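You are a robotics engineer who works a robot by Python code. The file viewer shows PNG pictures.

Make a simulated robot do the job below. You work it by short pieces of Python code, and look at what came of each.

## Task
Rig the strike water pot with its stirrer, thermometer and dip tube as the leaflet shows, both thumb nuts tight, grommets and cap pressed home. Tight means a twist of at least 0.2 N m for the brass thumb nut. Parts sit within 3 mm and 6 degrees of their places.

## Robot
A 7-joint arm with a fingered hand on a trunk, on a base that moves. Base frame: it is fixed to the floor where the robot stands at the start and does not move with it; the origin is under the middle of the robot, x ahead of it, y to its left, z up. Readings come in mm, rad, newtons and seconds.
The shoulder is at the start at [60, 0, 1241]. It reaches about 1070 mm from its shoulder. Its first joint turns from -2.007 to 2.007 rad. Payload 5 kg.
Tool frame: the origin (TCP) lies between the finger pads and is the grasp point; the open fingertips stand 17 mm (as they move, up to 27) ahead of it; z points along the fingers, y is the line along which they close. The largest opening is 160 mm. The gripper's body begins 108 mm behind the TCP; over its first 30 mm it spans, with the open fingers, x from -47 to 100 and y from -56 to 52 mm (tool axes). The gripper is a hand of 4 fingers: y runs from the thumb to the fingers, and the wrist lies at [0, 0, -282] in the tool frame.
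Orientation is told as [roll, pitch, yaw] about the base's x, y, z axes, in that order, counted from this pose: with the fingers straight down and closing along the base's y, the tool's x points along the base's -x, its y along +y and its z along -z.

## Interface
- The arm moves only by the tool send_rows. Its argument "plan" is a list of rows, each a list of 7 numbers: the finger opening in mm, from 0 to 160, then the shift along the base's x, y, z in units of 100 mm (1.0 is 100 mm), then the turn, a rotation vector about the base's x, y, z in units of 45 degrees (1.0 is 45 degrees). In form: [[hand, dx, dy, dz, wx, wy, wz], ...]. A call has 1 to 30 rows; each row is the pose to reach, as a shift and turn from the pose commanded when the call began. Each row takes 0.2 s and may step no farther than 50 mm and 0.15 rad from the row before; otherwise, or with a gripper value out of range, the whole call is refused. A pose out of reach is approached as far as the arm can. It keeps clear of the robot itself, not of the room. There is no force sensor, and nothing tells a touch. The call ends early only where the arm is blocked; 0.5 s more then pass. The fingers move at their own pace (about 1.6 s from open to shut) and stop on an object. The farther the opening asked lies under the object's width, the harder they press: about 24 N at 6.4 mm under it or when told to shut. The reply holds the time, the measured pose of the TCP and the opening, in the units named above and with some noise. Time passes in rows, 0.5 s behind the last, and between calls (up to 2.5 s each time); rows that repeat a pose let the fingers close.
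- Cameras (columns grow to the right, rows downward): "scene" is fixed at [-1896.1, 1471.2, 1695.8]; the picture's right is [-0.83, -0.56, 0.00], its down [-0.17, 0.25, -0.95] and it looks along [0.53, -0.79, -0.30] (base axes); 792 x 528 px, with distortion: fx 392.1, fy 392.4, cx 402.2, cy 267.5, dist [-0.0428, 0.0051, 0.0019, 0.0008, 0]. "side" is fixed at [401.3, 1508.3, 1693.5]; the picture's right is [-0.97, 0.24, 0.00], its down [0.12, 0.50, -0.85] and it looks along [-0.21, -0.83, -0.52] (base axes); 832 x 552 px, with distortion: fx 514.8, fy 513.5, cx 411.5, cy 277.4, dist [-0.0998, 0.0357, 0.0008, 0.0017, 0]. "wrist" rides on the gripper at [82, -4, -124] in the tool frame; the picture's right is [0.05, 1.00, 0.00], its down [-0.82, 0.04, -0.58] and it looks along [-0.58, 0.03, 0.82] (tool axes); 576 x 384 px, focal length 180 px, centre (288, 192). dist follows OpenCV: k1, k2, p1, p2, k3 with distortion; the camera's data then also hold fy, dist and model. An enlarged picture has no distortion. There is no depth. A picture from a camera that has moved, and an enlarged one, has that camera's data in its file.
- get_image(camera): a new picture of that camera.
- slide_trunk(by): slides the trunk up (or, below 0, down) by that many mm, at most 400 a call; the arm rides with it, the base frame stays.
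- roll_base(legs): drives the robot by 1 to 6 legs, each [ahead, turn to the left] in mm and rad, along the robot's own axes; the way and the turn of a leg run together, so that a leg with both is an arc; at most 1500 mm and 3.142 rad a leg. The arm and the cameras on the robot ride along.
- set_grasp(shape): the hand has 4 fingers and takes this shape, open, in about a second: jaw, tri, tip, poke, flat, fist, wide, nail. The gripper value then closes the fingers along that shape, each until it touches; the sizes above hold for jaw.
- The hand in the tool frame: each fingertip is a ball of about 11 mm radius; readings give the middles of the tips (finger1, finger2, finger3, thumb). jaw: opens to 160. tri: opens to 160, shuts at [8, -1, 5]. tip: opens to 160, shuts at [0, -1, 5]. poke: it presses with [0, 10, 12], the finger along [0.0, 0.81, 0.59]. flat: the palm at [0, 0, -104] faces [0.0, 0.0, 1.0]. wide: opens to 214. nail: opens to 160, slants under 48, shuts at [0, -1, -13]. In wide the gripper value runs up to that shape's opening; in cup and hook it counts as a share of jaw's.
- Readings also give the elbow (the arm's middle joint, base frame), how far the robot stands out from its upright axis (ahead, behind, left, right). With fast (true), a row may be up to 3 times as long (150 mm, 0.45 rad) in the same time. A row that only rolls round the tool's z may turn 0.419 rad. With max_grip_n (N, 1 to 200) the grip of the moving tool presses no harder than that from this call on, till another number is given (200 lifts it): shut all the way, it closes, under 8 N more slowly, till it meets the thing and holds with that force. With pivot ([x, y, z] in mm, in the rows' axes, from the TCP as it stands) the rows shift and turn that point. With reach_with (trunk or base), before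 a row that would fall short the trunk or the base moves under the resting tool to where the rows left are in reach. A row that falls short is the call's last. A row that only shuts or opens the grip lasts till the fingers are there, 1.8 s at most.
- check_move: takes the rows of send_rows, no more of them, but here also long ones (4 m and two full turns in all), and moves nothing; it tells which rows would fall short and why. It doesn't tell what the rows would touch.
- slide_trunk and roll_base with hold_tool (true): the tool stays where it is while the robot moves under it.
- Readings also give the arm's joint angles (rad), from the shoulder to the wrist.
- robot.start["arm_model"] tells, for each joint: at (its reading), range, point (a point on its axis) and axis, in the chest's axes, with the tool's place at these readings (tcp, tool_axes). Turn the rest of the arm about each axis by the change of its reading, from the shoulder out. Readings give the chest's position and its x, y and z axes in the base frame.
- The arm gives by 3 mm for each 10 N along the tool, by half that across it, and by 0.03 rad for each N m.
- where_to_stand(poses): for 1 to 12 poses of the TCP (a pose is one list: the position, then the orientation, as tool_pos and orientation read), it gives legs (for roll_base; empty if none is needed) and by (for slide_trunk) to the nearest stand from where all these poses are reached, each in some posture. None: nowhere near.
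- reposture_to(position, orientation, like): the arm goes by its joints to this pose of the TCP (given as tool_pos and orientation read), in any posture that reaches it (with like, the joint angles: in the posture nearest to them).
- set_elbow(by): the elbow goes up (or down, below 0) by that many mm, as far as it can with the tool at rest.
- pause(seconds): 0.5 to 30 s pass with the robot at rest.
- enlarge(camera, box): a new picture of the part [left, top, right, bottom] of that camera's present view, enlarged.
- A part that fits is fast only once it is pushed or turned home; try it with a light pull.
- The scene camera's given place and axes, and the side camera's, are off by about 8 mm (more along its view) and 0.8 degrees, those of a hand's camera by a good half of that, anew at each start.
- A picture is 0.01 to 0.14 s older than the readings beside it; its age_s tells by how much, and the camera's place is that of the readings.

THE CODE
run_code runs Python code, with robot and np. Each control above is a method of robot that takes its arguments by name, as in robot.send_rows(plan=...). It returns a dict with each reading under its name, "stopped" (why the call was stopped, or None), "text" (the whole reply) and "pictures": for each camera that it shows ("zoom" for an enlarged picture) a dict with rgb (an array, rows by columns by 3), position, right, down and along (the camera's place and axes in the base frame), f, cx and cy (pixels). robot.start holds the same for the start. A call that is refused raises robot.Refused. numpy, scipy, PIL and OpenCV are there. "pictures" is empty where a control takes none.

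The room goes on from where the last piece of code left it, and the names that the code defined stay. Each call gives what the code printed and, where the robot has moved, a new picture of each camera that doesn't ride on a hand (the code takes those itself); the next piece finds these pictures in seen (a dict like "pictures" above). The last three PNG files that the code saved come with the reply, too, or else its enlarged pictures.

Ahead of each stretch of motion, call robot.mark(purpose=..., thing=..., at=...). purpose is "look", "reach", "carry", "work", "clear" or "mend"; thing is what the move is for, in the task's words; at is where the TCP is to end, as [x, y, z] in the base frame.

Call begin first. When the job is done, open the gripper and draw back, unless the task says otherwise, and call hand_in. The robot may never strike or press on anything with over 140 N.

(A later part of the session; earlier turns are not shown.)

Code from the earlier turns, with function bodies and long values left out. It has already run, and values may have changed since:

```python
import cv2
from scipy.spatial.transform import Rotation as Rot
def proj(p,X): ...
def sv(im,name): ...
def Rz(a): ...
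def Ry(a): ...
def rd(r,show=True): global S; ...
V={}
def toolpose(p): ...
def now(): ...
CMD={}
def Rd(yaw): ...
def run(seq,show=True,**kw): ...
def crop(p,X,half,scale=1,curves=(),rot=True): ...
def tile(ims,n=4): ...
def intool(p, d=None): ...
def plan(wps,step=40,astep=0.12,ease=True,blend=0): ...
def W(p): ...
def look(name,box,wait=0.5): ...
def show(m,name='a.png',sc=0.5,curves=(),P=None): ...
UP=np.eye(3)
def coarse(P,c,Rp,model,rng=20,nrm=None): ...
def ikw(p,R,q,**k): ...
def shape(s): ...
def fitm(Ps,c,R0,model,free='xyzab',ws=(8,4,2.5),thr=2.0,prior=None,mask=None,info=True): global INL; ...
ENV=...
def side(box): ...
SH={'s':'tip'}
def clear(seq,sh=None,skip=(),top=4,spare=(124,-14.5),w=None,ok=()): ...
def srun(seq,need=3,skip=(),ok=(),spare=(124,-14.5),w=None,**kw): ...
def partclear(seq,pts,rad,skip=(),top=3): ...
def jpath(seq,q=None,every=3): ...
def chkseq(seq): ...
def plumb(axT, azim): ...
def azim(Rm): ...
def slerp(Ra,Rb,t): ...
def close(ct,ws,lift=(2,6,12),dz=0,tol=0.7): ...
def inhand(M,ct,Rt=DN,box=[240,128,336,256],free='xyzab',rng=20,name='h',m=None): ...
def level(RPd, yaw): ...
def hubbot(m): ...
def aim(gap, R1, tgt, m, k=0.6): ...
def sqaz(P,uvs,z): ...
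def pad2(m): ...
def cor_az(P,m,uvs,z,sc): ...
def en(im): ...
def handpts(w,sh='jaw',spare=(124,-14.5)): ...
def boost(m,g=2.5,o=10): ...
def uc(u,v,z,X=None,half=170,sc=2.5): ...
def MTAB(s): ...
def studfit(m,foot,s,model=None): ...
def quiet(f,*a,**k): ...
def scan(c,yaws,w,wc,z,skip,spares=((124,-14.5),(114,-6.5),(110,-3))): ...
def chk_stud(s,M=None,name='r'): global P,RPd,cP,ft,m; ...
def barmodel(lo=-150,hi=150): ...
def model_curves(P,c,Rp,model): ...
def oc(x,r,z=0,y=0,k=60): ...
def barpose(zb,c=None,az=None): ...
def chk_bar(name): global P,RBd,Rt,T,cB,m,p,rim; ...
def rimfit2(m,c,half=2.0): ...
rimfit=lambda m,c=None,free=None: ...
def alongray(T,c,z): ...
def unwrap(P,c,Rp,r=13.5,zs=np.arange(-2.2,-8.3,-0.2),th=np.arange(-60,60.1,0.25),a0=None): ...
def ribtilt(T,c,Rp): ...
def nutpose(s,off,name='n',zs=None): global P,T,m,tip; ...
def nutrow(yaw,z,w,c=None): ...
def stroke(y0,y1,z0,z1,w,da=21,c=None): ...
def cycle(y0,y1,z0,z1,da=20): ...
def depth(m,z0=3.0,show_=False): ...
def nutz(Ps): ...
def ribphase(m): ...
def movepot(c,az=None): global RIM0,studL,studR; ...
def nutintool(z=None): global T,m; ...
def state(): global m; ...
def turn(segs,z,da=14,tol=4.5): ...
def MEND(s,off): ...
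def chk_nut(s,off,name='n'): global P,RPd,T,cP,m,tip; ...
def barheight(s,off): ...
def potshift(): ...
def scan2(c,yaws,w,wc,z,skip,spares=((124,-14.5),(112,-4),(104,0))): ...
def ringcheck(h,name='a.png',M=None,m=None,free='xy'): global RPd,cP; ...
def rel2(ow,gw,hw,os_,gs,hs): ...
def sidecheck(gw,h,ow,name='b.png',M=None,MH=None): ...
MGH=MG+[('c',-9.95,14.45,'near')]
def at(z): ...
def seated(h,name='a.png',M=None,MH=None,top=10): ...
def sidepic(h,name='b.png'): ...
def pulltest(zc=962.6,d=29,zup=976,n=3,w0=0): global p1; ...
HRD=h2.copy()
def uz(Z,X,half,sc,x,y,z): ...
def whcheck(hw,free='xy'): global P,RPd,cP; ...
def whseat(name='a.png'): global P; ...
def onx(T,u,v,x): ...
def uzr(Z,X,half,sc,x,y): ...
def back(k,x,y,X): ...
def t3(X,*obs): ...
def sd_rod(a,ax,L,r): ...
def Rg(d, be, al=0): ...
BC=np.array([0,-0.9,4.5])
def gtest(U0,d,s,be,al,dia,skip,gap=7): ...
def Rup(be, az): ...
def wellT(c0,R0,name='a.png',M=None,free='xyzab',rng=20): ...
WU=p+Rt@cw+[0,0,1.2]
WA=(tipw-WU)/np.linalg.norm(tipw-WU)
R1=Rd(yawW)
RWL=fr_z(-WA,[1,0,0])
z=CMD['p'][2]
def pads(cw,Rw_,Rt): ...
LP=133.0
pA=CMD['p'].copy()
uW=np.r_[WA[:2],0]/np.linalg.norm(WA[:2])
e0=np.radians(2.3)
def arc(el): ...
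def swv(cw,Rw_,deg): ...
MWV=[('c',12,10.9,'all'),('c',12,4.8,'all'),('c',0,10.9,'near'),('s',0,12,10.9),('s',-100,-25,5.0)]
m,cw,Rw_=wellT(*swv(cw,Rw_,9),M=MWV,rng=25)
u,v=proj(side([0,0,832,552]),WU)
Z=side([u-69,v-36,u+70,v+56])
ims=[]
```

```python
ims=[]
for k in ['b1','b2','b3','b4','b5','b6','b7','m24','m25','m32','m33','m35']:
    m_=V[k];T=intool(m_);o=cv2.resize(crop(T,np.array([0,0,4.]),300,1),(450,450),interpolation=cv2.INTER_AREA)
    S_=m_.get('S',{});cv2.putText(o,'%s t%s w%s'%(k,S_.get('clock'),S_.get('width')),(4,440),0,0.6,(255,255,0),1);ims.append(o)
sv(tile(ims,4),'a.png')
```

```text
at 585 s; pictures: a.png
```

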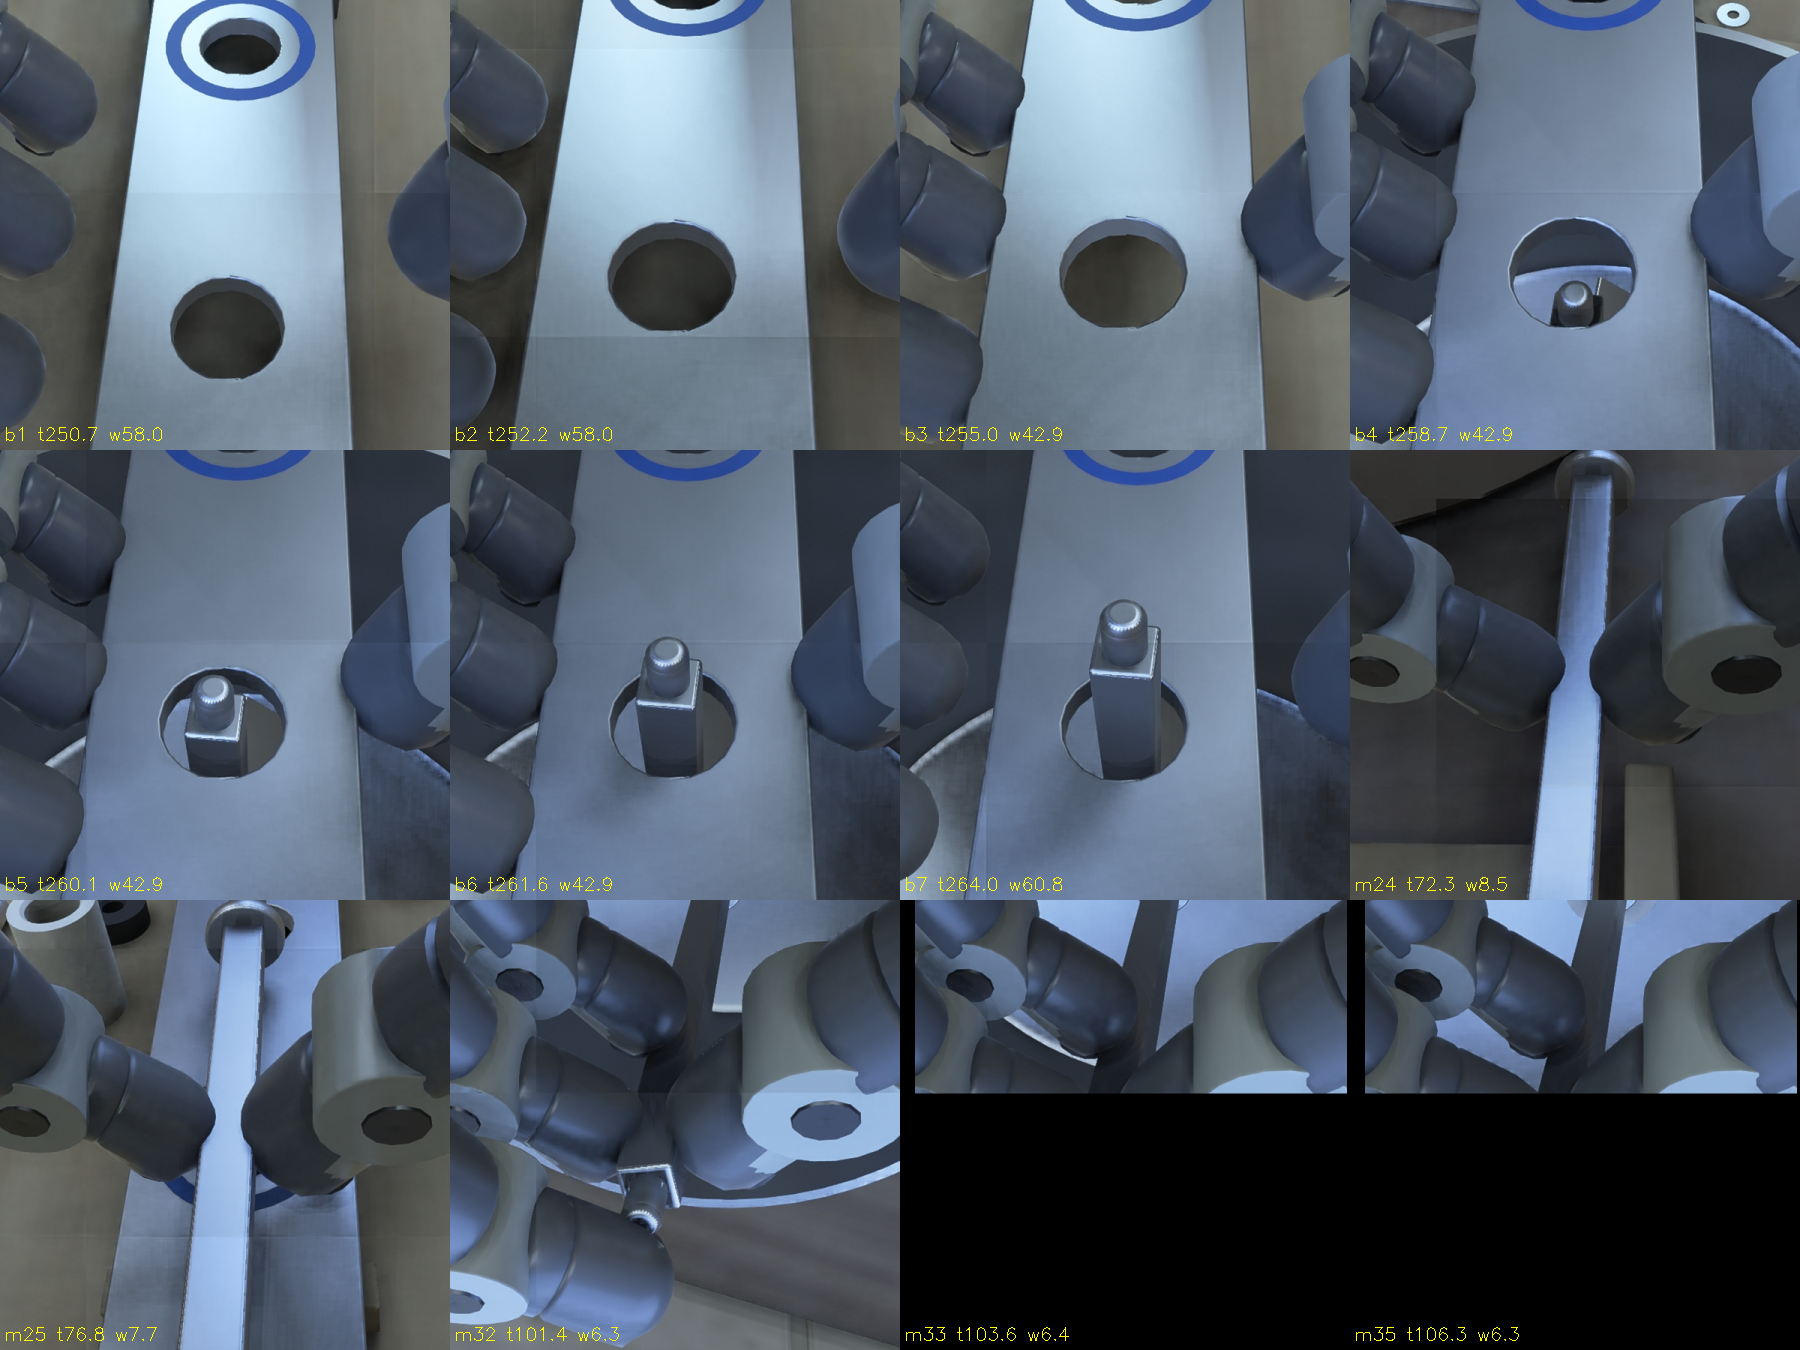

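```python
m=look('h',[240,64,336,320],0);P=W(m)
MWV=[('c',12,10.9,'all'),('c',12,4.8,'all'),('c',0,10.9,'near'),('s',0,12,10.9),('s',-120,-25,5.0),('s',-8,-2,5.0)]
c,R_=fitm(P,coarse(P,WU,RWL,MWV,40),RWL,MWV,free='xyzab',ws=(10,5,3,2),prior=[2,2,2,3,3,3])
sv(crop(boost(P,1.4),c+30*WA,280,1.8,model_curves(P,c,R_,MWV)),'a.png');cW,RW_=c,R_
qn=np.array([0.63,1.38,1.36,1.4,-0.79,1.27,-0.19])
for az in range(95,151,10):
    R=Rup(0,az)
    for z_ in range(975,1040,3):
        p=np.r_[HRD[:2],z_]-R@np.array([0,-1,-5])
        r_=min(quiet(clear,[(p,R,8)],sh='nail',top=1,spare=sp)[0] for sp in((97,3.5),(124,-14.5)))
        if r_>4: break
    q,e=ikw(p,R,qn);q2,e2=ikw(np.r_[p[:2],1125],R,q);print(az,z_,quiet(clear,[(p,R,8)],sh='nail',top=2,spare=(97,3.5))[1],q.round(2),q2.round(2),np.round([e,e2],1))
```

```text
fit [512.84  38.21 778.4 ] axis [0.1, -0.994, 0.038]   inl 0.63 rms 0.25
95 1014 clear: box-bar 6.1@0, box-gblueS 9.1@0 [ 0.96  1.89  1.53  1.78 -0.53  0.65 -0.12] [ 0.94  1.71  1.64  1.83 -0.46  0.6   0.06] [0 0]
105 1023 clear: box-gblueS 4.5@0, box-bar 15.0@0 [ 0.86  1.84  1.55  1.61 -0.51  0.94 -0.26] [ 0.86  1.7   1.65  1.65 -0.45  0.91 -0.11] [0 0]
115 1020 clear: box-gblueS 5.9@0, box-bar 12.0@0 [ 0.75  1.8   1.55  1.41 -0.54  1.25 -0.41] [ 0.75  1.67  1.64  1.46 -0.47  1.22 -0.27] [0 0]
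125 1008 clear: body-gblueS 5.6@0, box-bar 9.8@0 [ 0.6   1.77  1.52  1.17 -0.6   1.58 -0.6 ] [ 0.63  1.62  1.61  1.24 -0.52  1.54 -0.43] [0 0]
135 996 clear: body-bar 4.2@0, th-shaft 5.8@0 [ 0.42  1.74  1.46  0.88 -0.71  1.97 -0.83] [ 0.47  1.58  1.55  0.98 -0.61  1.91 -0.64] [0 0]
145 999 clear: th-shaft 6.0@0, body-bar 16.5@0 [ 0.15  1.71  1.34  0.42 -1.    2.6  -1.3 ] [ 0.25  1.55  1.44  0.62 -0.82  2.42 -0.98] [0 0]
at 585 s; pictures: a.png
```

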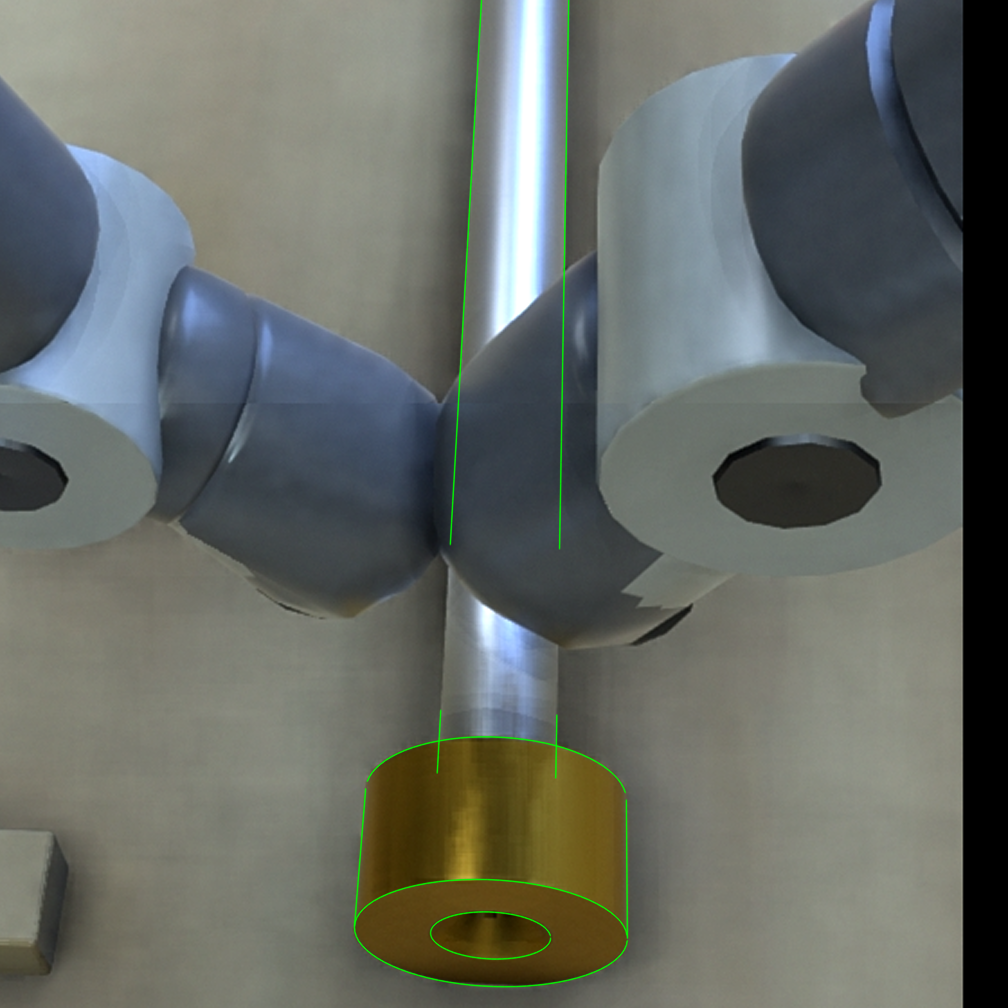

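```python
WU=cW.copy();WA=-RW_[:,2];ENV['well']=sd_rod(WU,WA,148,5);ENV['wellc']=sd_rod(WU,-WA,12,11)
robot.mark(purpose='mend',thing='thermowell',at=[511,52,767])
yawW=np.degrees(np.arctan2(WA[1],WA[0]));R1=Rd(yawW);e=toolpose(m)[0]-CMD['p']
pb=WU+14*WA;p1=pb-R1@np.array([0,-1.2,0])-0.8*e
print(quiet(clear,[(CMD['p'],CMD['R'],w_) for w_ in(60,100,130,160)],sh='tip')[1])
shape('nail');SH['s']='nail'
seq=[(at(z_),R1,21) for z_ in(808,806,804,802,799,796,792,787,781,776,772)]
srun(seq,need=1,max_grip_n=12);print(S['fingertips'])
p,Rt=now();m,cw,Rw_=wellT((WU-p)@Rt,Rt.T@RW_,M=MWV,rng=30);pads(cw,Rw_,Rt)
```

```text
clear: th-sup-1 14.6@2, f2-blk1 21.1@0, f2-blk2 21.5@0, f2-board 23.2@0
t 585.7 pos [505.3, 51.9, 809.3] ori [-0.002, -0.004, 1.674] w 159.4 q [0.71, 0.602, 0.08, 2.145, -0.223, 0.459, 2.655]  
[[30.4, 125.4, -14.9], [0.4, 87.0, 7.3], [-29.8, 123.7, -15.1], [0.6, -86.0, 6.6]]
  clear: th-sup-1 1.2@10, f2-board 5.0@10, th-board 5.2@10, f2-well 6.3@10
t 588.4 pos [510.5, 52.0, 772.2] ori [-0.002, -0.004, 1.674] w 24.9 q [0.658, 0.698, 0.026, 2.112, -0.134, 0.384, 2.618]  
 cam-tool [510.19  52.98 769.71] err [-0.54  1.27 -2.29] rot err mrad [ 4.13 -1.84  3.86]
[[30.4, 125.4, -14.9], [-0.8, 20.8, -11.9], [-29.8, 125.2, -15.8], [0.1, -27.3, -13.3]]
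  fit [14.95 -0.73 -8.12] axis [0.999, 0.003, -0.041]   inl 0.62 rms 0.30
finger along 15.5 radial 22.0 off axis 4.4
thumb along 14.7 radial 27.2 off axis 5.8
beta 2.4 elev 2.1
at 588 s; pictures: scene, side, a.png
```

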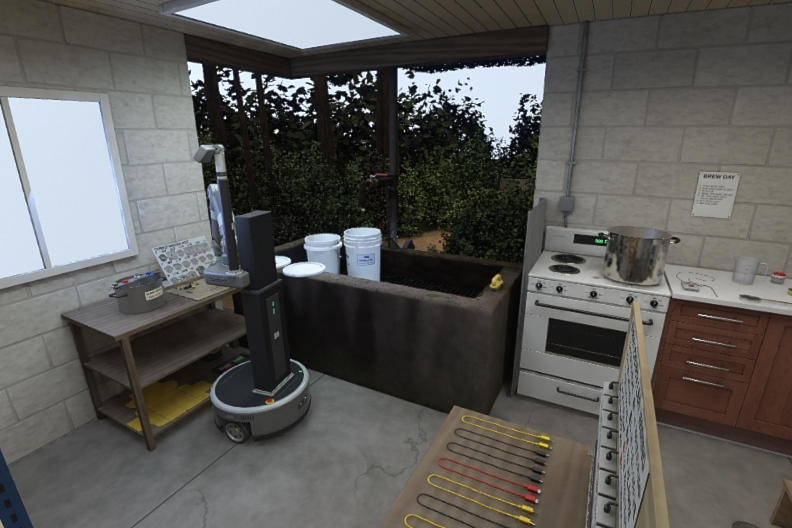

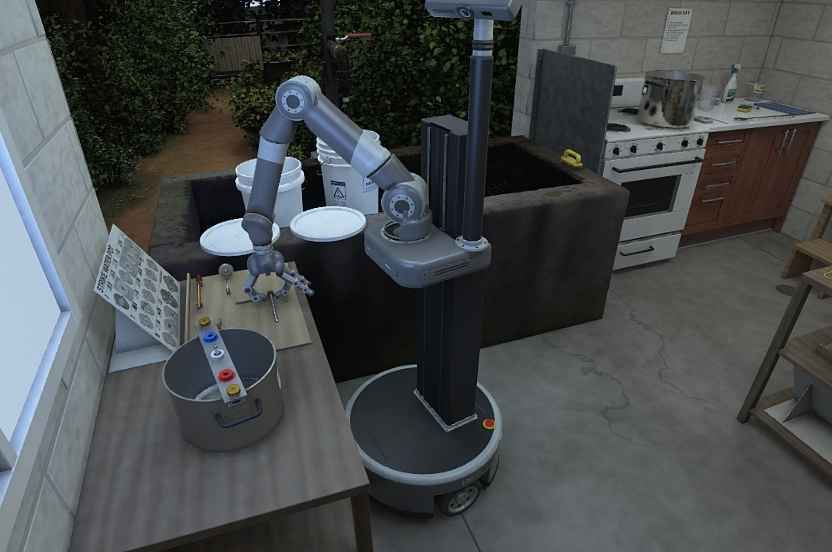

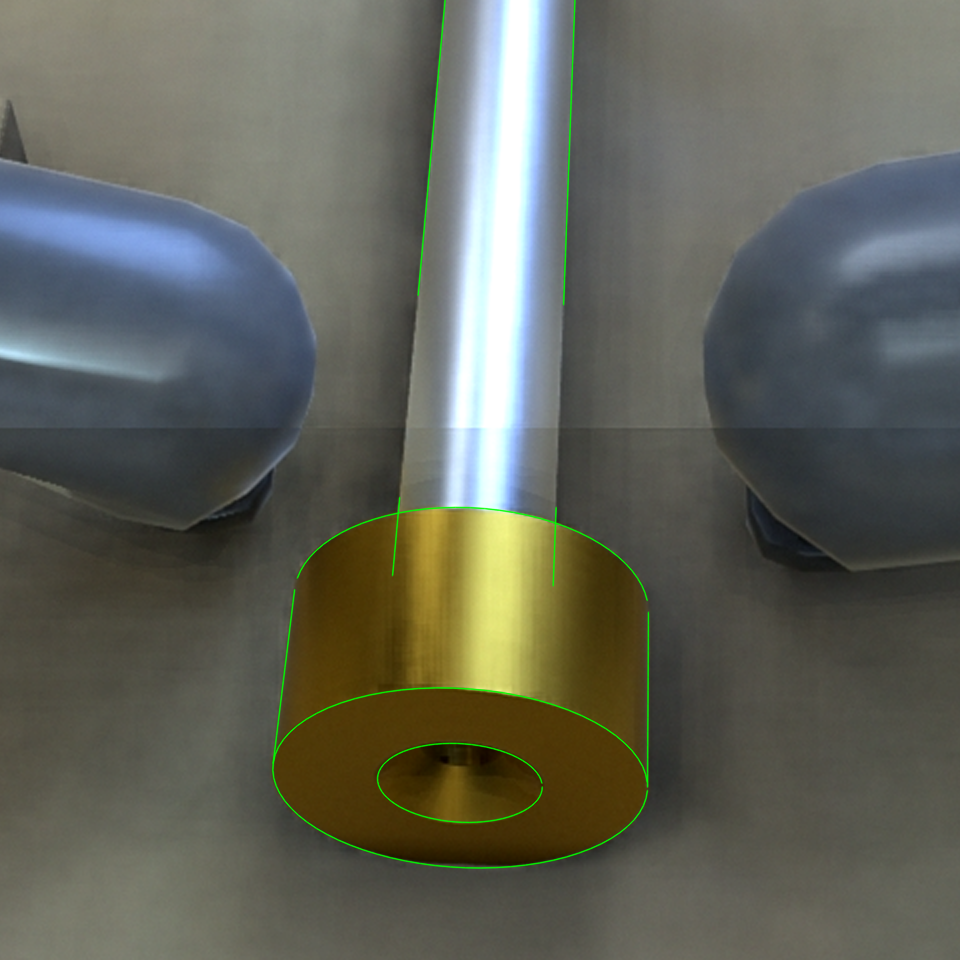

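```python
p1=CMD['p']+R1@np.array([1.0,0.8,0]);z=CMD['p'][2]
run([(at(z-2),R1,17),(at(z-3.8),R1,16),(at(z-3.8),R1,0)],max_grip_n=5);print(S['width'],S['fingertips'])
m,cw,Rw_=wellT(cw+[-1,-0.8,-3],Rw_,M=MWV,rng=30,name='b.png');pads(cw,Rw_,toolpose(m)[1])
z=CMD['p'][2];run([(at(z+4),R1,0),(at(z+11),R1,0),(at(z+17),R1,0)]);print(S['width'],S['fingertips'])
m,cw,Rw_=wellT(cw,Rw_,M=MWV,rng=45);pads(cw,Rw_,toolpose(m)[1])
u,v=proj(side([0,0,832,552]),WU);Z=side([u-69,v-36,u+70,v+56]);sv(np.asarray(boost(Z,1.4)['rgb']),'c.png')
```

```text
t 590.4 pos [509.9, 49.5, 767.5] ori [-0.004, -0.004, 1.674] w 4.6 q [0.661, 0.705, 0.026, 2.112, -0.133, 0.375, 2.615]  
 cam-tool [510.27  50.74 767.17] err [ 0.24  0.11 -1.03] rot err mrad [ 3.78 -3.03  3.52]
4.6 [[29.5, 112.2, -4.3], [-0.4, 11.5, -11.5], [-29.4, 111.8, -5.1], [0.2, -17.2, -14.6]]
  fit [ 13.35  -2.68 -11.67] axis [0.999, 0.002, -0.04]   inl 0.66 rms 0.31
finger along 13.7 radial 14.2 off axis 0.4
thumb along 13.0 radial 14.9 off axis 3.5
beta 2.3 elev 2.1
t 591.5 pos [510.0, 48.1, 785.8] ori [-0.002, -0.004, 1.674] w 1.2 q [0.661, 0.663, 0.024, 2.121, -0.134, 0.414, 2.597]  
 cam-tool [510.    50.84 784.95] err [-0.03  0.21 -0.25] rot err mrad [ 4.57 -1.49  3.24]
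1.2 [[30.2, 106.1, -0.6], [-0.3, 6.1, -13.1], [-30.1, 99.6, 1.4], [-1.2, -14.4, -14.7]]
  fit [13.98 -0.62 -9.38] axis [0.999, 0.002, -0.04]   inl 0.14 rms 0.39
finger along 14.1 radial 8.0 off axis 4.3
thumb along 15.0 radial 15.0 off axis 5.9
beta 2.3 elev 2.0
at 592 s; pictures: scene, side, b.png, a.png, c.png
```

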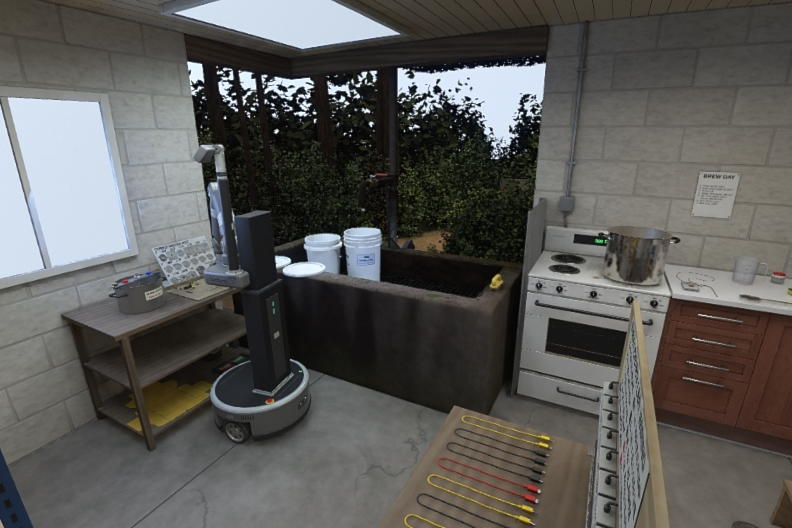

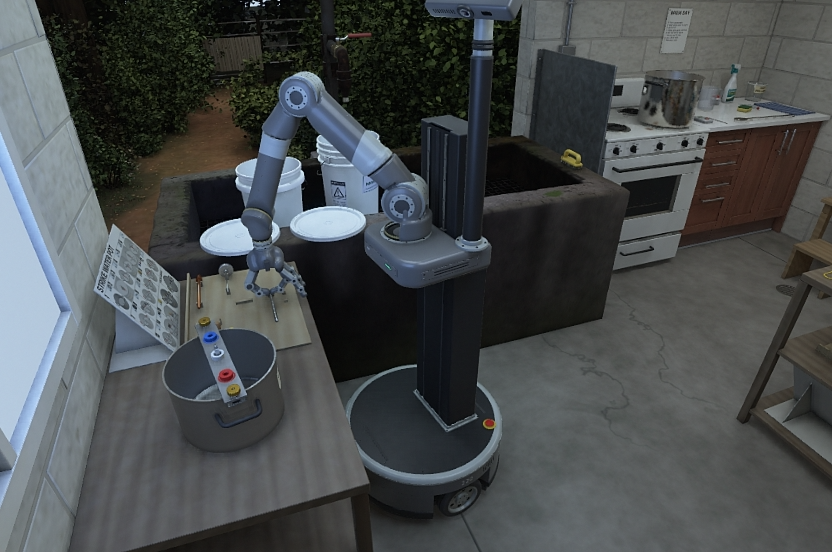

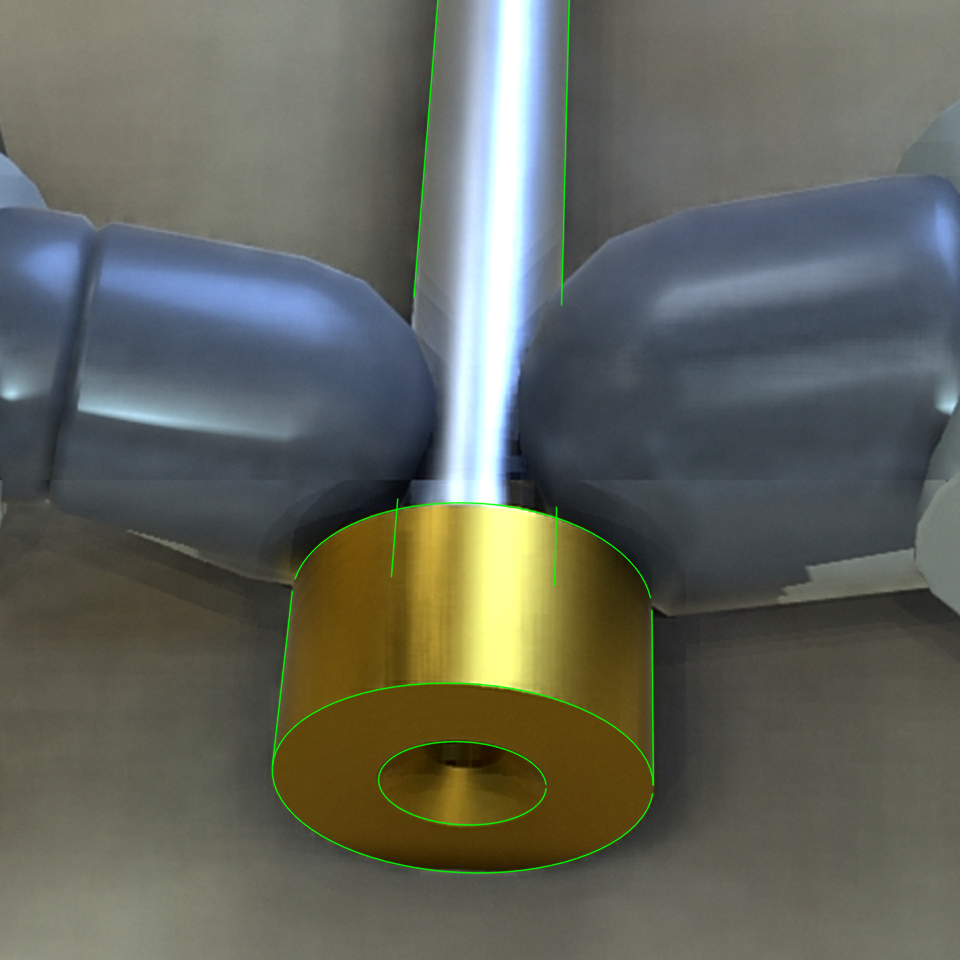

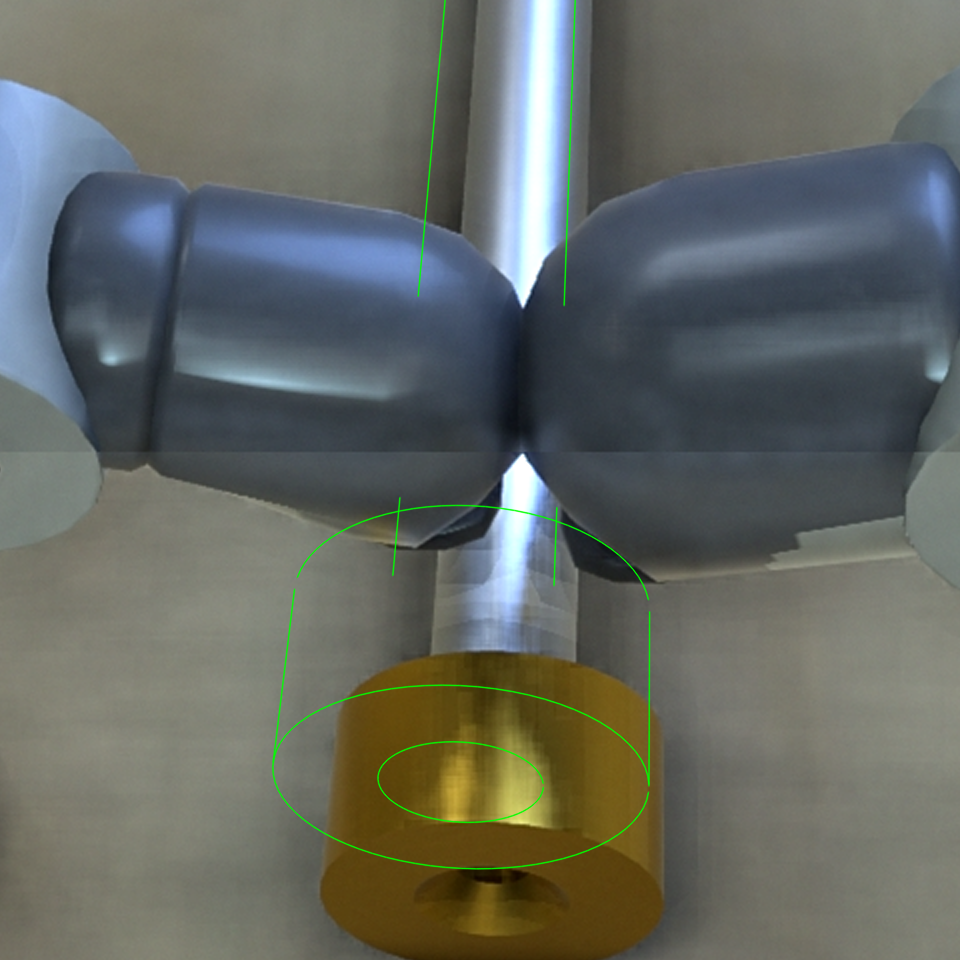

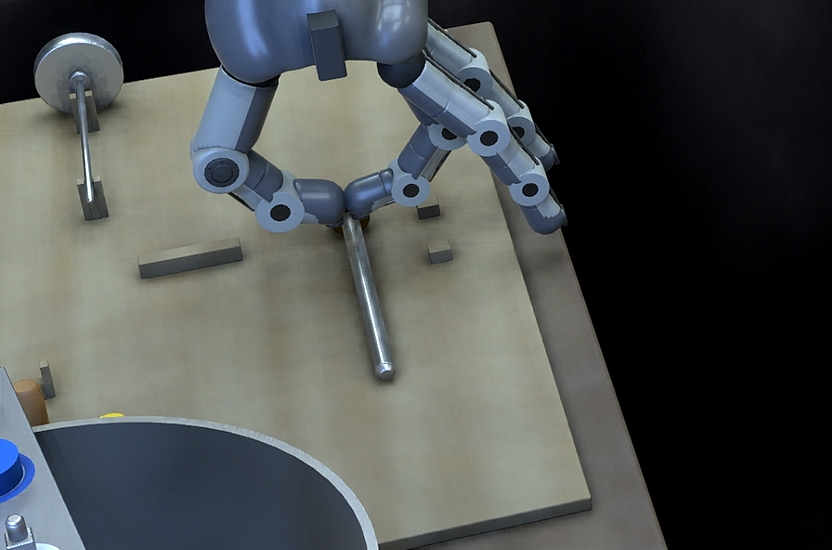

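```python
P=W(m);c,R_=fitm(P,coarse(P,WU,RW_,MWV,40),RW_,MWV,free='xyzab',ws=(10,5,3,2),prior=[2,2,2,3,3,3]);print(c-WU)
WU=c.copy();WA=-R_[:,2];RW_=R_
robot.mark(purpose='mend',thing='thermowell',at=[511,52,767])
e=toolpose(m)[0]-CMD['p'];p1=WU+13.3*WA-R1@np.array([0,-1.5,0])-e;print(p1-CMD['p']);z=767.9
run([(at(784),R1,18),(at(780),R1,18),(at(774),R1,18),(at(770),R1,16),(at(z),R1,14),(at(z),R1,0)],max_grip_n=200);print(S['width'],S['fingertips'])
p,Rt=now();m,cw,Rw_=wellT((WU-p)@Rt,Rt.T@RW_,M=MWV,rng=40,name='b.png');pads(cw,Rw_,toolpose(m)[1])
```

```text
fit [513.72  36.59 778.77] axis [0.104, -0.994, 0.036]   inl 0.62 rms 0.27
[ 0.88 -1.62  0.37]
[ 0.84 -1.18 -6.66]
t 594.1 pos [511.1, 47.8, 769.2] ori [-0.004, -0.004, 1.675] w 4.0 q [0.658, 0.705, 0.019, 2.107, -0.122, 0.38, 2.601]  
 cam-tool [511.95  48.69 769.  ] err [ 1.08 -0.76  1.1 ] rot err mrad [ 4.13 -2.67  3.2 ]
4.0 [[29.8, 108.5, -1.5], [-0.5, 10.4, -13.6], [-30.0, 110.5, -3.4], [0.4, -13.8, -16.5]]
  fit [ 13.65  -1.52 -11.09] axis [0.999, 0.002, -0.044]   inl 0.61 rms 0.35
finger along 14.0 radial 12.4 off axis 3.1
thumb along 13.0 radial 13.6 off axis 6.0
beta 2.5 elev 2.3
at 594 s; pictures: scene, side, b.png
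```

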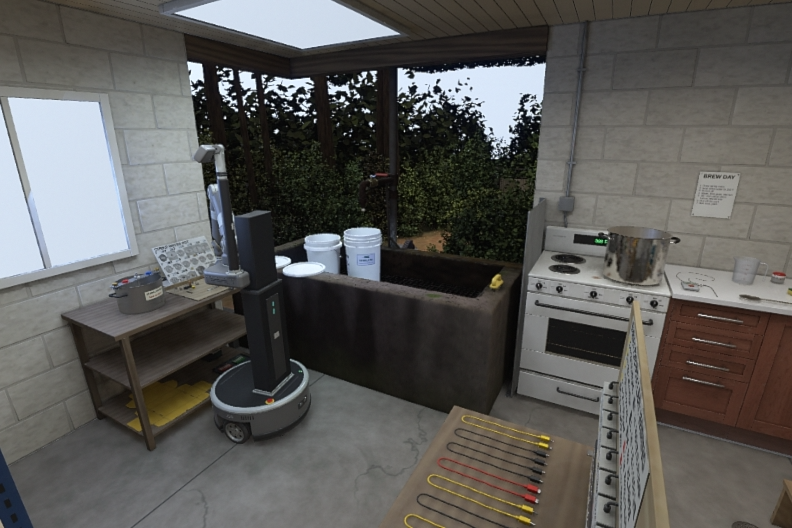

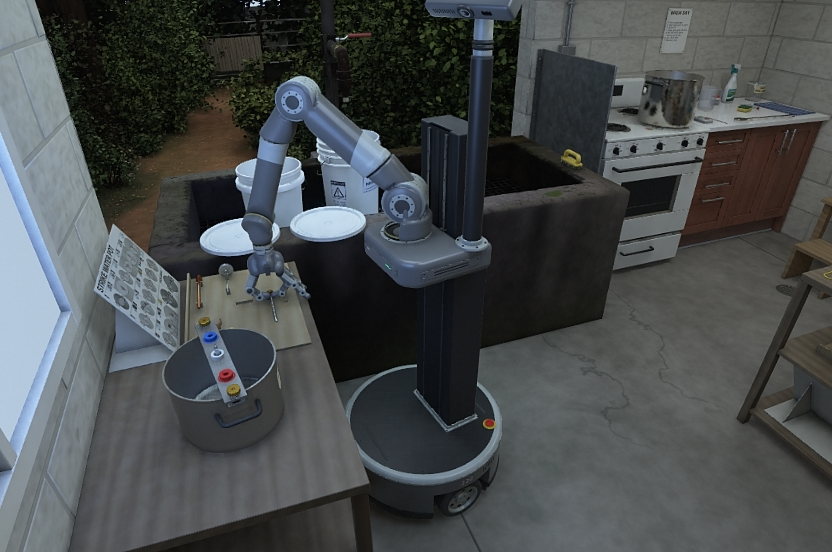

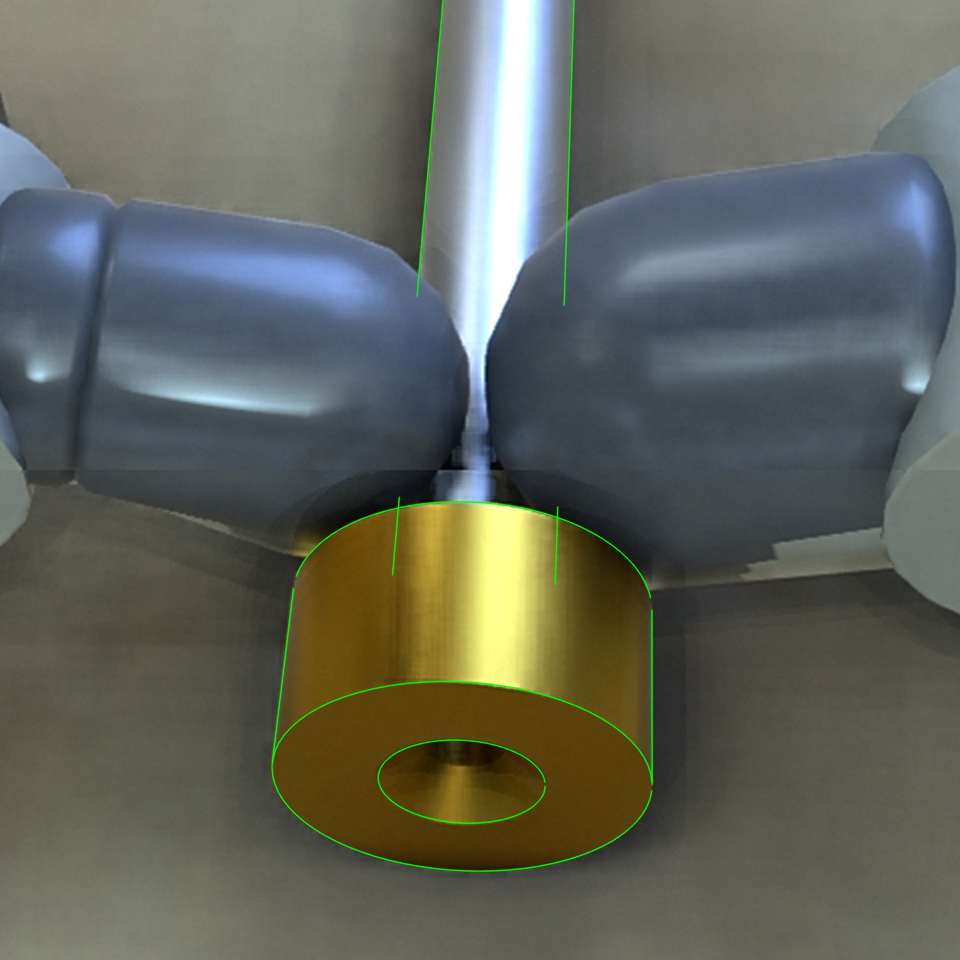

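```python
pA=CMD['p'].copy();TIP=WU+145*WA;axr=R1[:,1]
def rigid(dz,dz0=6):
    a=max(0,dz-dz0)/133;Q=Rot.from_rotvec(axr*a).as_matrix()
    if (Q@(pA-TIP))[2]<(pA-TIP)[2]: Q=Q.T
    return TIP+Q@(pA-TIP)+[0,0,min(dz,dz0)],Q@R1,0
run([rigid(d) for d in(1.5,3,4.5,6,7.5,9,11,14,18)]);print(S['width'],S['fingertips'])
m,cw,Rw_=wellT(cw+[0,0,4],Rw_,M=MWV,rng=45);pads(cw,Rw_,toolpose(m)[1]);print('collar height',(toolpose(m)[0]+toolpose(m)[1]@cw)[2])
u,v=proj(side([0,0,832,552]),WU);Z=side([u-69,v-36,u+70,v+56]);sv(np.asarray(boost(Z,1.4)['rgb']),'c.png')
```

```text
t 596.4 pos [511.8, 48.9, 784.7] ori [-0.006, 0.09, 1.665] w 0.4 q [0.457, 0.658, -0.14, 2.15, -0.075, 0.344, 2.656]  
 cam-tool [511.28  49.8  786.38] err [0.41 0.32 0.58] rot err mrad [ 2.37 -3.86 -3.55]
0.4 [[30.4, 94.7, 5.2], [-0.4, 10.2, -12.3], [-30.1, 94.9, 4.2], [-0.1, -13.0, -15.1]]
  fit [13.54 -1.25 -8.23] axis [1.0, -0.002, -0.02]   inl 0.56 rms 0.29
finger along 13.9 radial 12.2 off axis 4.4
thumb along 13.5 radial 13.8 off axis 7.2
beta 1.2 elev 6.2
collar height 795.7712751858074
at 596 s; pictures: scene, side, a.png, c.png
```

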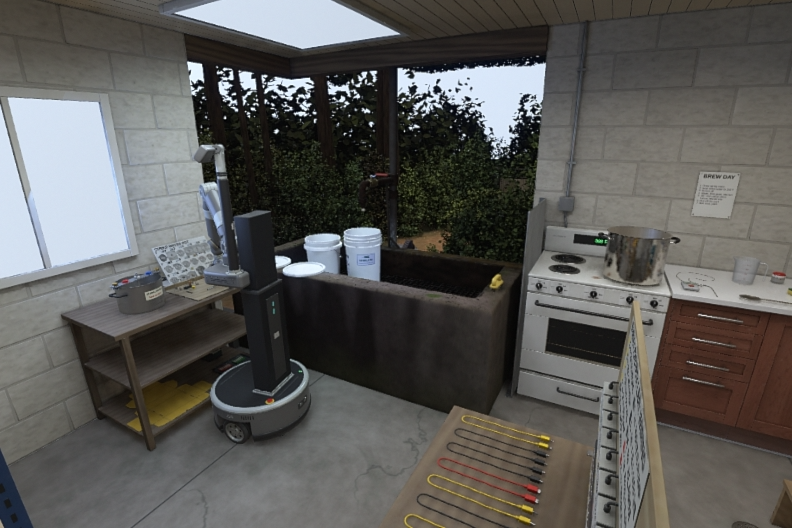

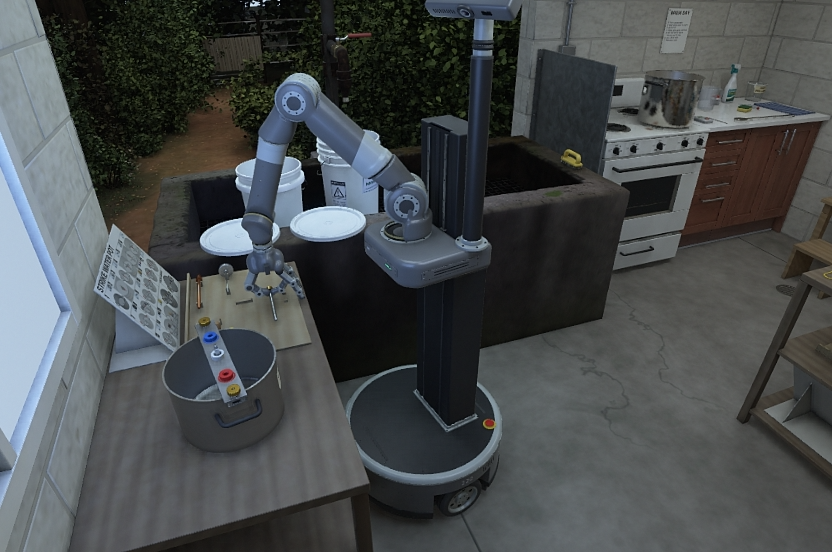

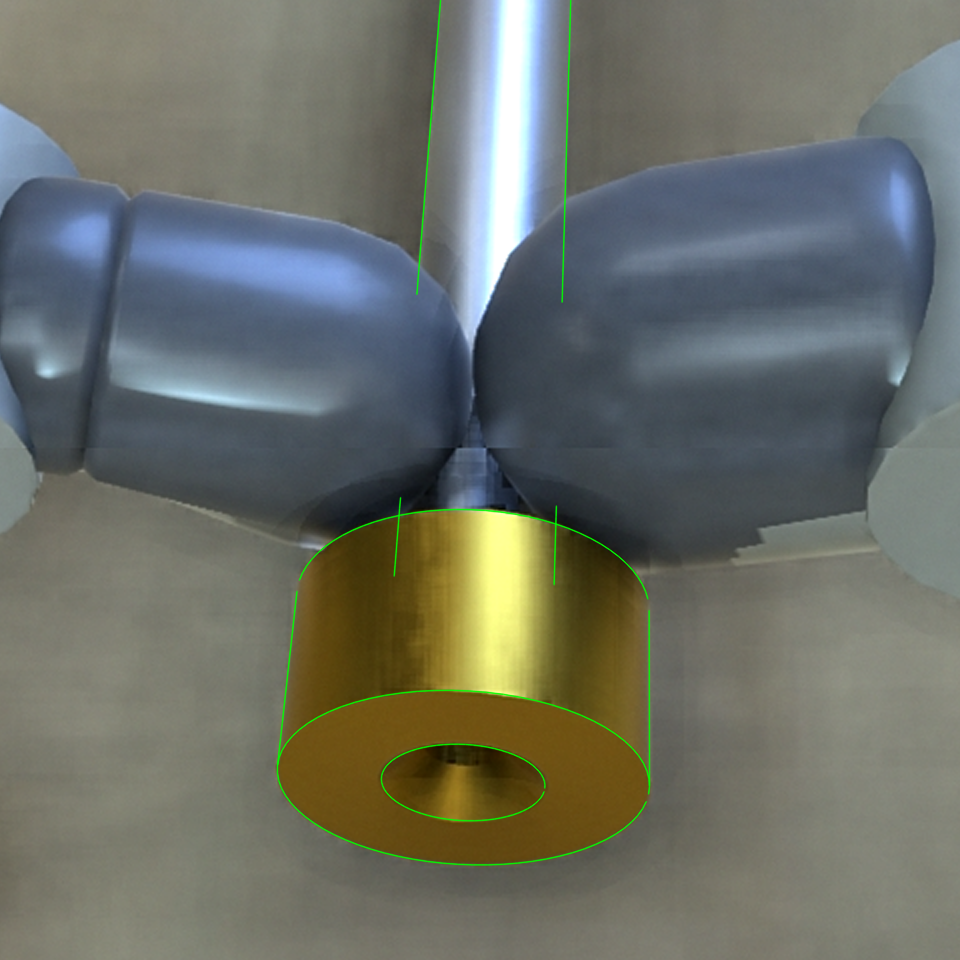

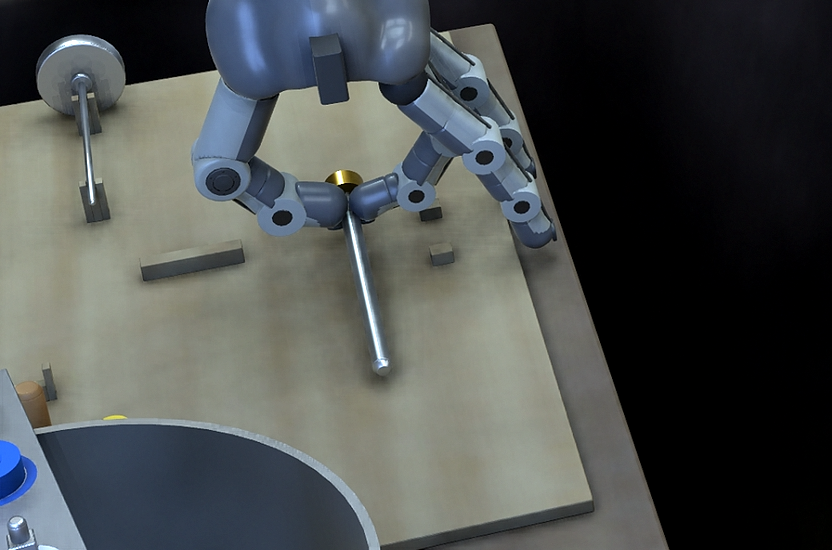

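```python
for k in('well','wellc'): ENV.pop(k)
LW=147.0
def Raz(az,t): return Rz(az)@Ry(-t)@Rd(180)
axT=Rw_[:,2].copy();tipT=cw-LW*axT;RF=plumb(axT,122);pF=HRD+[0,0,10+24]-RF@tipT;print(pF,tipT)
wps=[([520,75,860],Raz(-76,5),0),([545,170,985],Raz(-25,6),0),([570,290,1060],Raz(35,10),0),([590,420,1105],Raz(88,32),0),([592,560,1135],Raz(116,68),0),(pF+[0,-3,10],RF,0),(pF,RF,0)]
seq=plan(wps,step=[28,42,45,45,40,30,12],astep=0.135,blend=30);print(len(seq))
clear(seq,spare=(95,4.5));partclear(seq,np.linspace(cw+12*axT,tipT,20),6)
q=jpath(seq,every=3);print(np.abs(np.diff(q,axis=0)).max(0));chkseq(seq[:24]);sv(np.zeros((8,8,3),np.uint8),'a.png')
```

```text
[ 586.78  622.58 1112.69] [-133.43   -0.96   -5.22]
36
  clear: f3-board 14.3@0, f3-table 16.8@0, f1-board 18.5@0, f1-table 22.2@0
  part clear: board 16.2@0, gredS 17.9@35, shaft 20.9@31
[[ 0.41  0.51 -0.13  2.17 -0.16  0.5   2.57]
 [ 0.41  0.36 -0.04  2.18 -0.26  0.62  2.32]
 [ 0.43  0.24  0.08  2.16 -0.31  0.76  1.97]
 [ 0.45  0.17  0.18  2.13 -0.29  0.84  1.6 ]
 [ 0.46  0.14  0.27  2.09 -0.25  0.9   1.21]
 [ 0.46  0.14  0.34  2.02 -0.22  0.97  0.83]
 [ 0.54  0.15  0.42  1.99  0.02  0.99  0.32]
 [ 0.59  0.23  0.5   1.9   0.15  1.08 -0.15]
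 [ 0.64  0.39  0.6   1.77  0.23  1.24 -0.51]
 [ 0.62  0.66  0.72  1.59  0.25  1.43 -0.75]
 [ 0.54  0.98  0.82  1.39  0.25  1.6  -0.92]
 [ 0.49  1.14  0.86  1.31  0.26  1.66 -0.99]]
[0.03 0.11 0.04 0.08 0.08 0.07 0.17]
every row is in reach
fingertips at the last pose, as now bent (base frame): [[684.0, 401.0, 1103.0], [594.0, 385.0, 1106.0], [672.0, 349.0, 1075.0], [572.0, 389.0, 1110.0]]
at 596 s; pictures: scene, side, a.png
```

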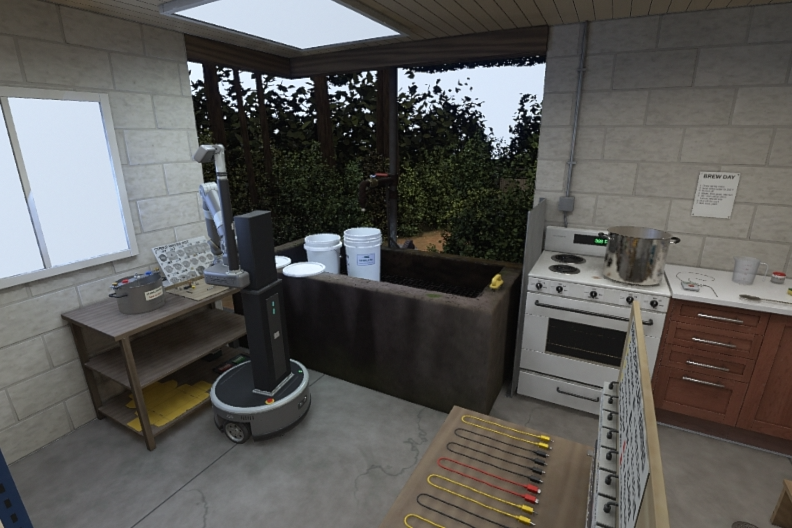

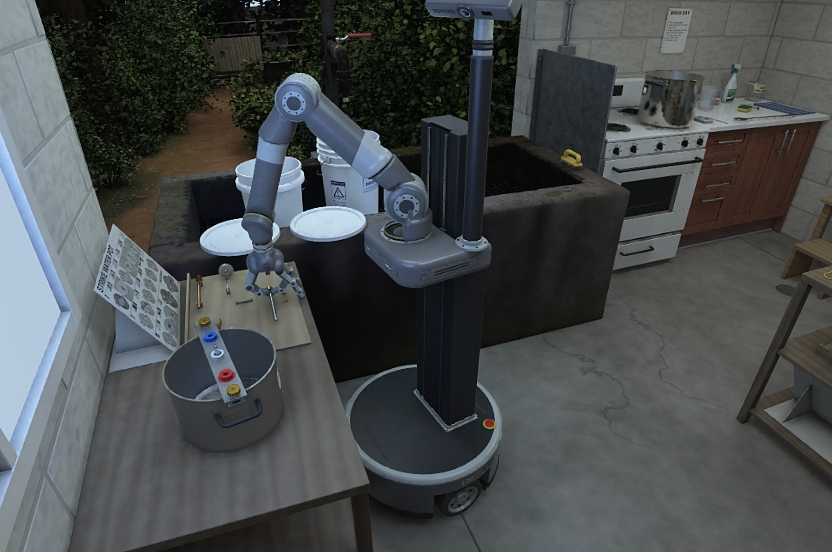

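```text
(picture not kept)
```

```python
robot.mark(purpose='carry',thing='thermowell',at=[587,622,1008])
run(plan(wps[:3],step=[28,42,45],astep=0.14,blend=30),show=False)
m,c2,R2=wellT(cw,Rw_,M=MWV,rng=15,name='c.png');assert INL>0.3 and np.linalg.norm(c2-cw)<2 and R2[:,2]@axT>0.998
seq=plan(wps[3:],step=[45,40,30,12],astep=0.14,blend=30);chkseq(seq);srun(seq,need=10,spare=(95,4.5));print(S['elbow'] if 'elbow' in S else '')
m=look('t2',[192,0,384,256],0);P=W(m);T=intool(m)
cw,Rw_=fitm(T,cw,Rw_,MWV,free='xyzab',ws=(5,3,2),prior=[2,2,2,1,1,1]);p,Rt=toolpose(m);print('axis',(Rt@Rw_)[:,2].round(3))
show(m,'a.png',0.8,model_curves(P,p+Rt@cw,Rt@Rw_,MWV+[('c',-LW,3.5,'all')])+model_curves(P,HRD+[0,0,10],UP,MGH),P)
u,v=proj(side([0,0,832,552]),HRD+[0,0,60]);Z=side([u-69,v-46,u+70,v+46]);sv(np.asarray(boost(Z,1.4)['rgb']),'b.png')
```

```text
fit [13.73 -1.29 -8.17] axis [1.0, 0.002, -0.014]   inl 0.51 rms 0.36
every row is in reach
fingertips at the last pose, as now bent (base frame): [[663.0, 677.0, 1142.0], [601.0, 617.0, 1113.0], [664.0, 676.0, 1082.0], [583.0, 602.0, 1113.0]]
  clear: 
t 604.5 pos [586.1, 622.0, 1112.5] ori [0.059, 1.556, -0.952] w 0.4 q [0.485, 1.131, 0.843, 1.311, 0.271, 1.67, -1.004]  
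 cam-tool [ 585.96  621.91 1113.77] err [-0.82 -0.67  1.07] rot err mrad [ 6.61 -0.02  1.03]
[453.5, 156.5, 1279.8]
  fit [13.79 -1.46 -7.76] axis [1.0, 0.002, -0.01]   inl 0.46 rms 0.38
axis [-0.    0.01  1.  ]
at 605 s; pictures: scene, side, c.png, a.png, b.png
```

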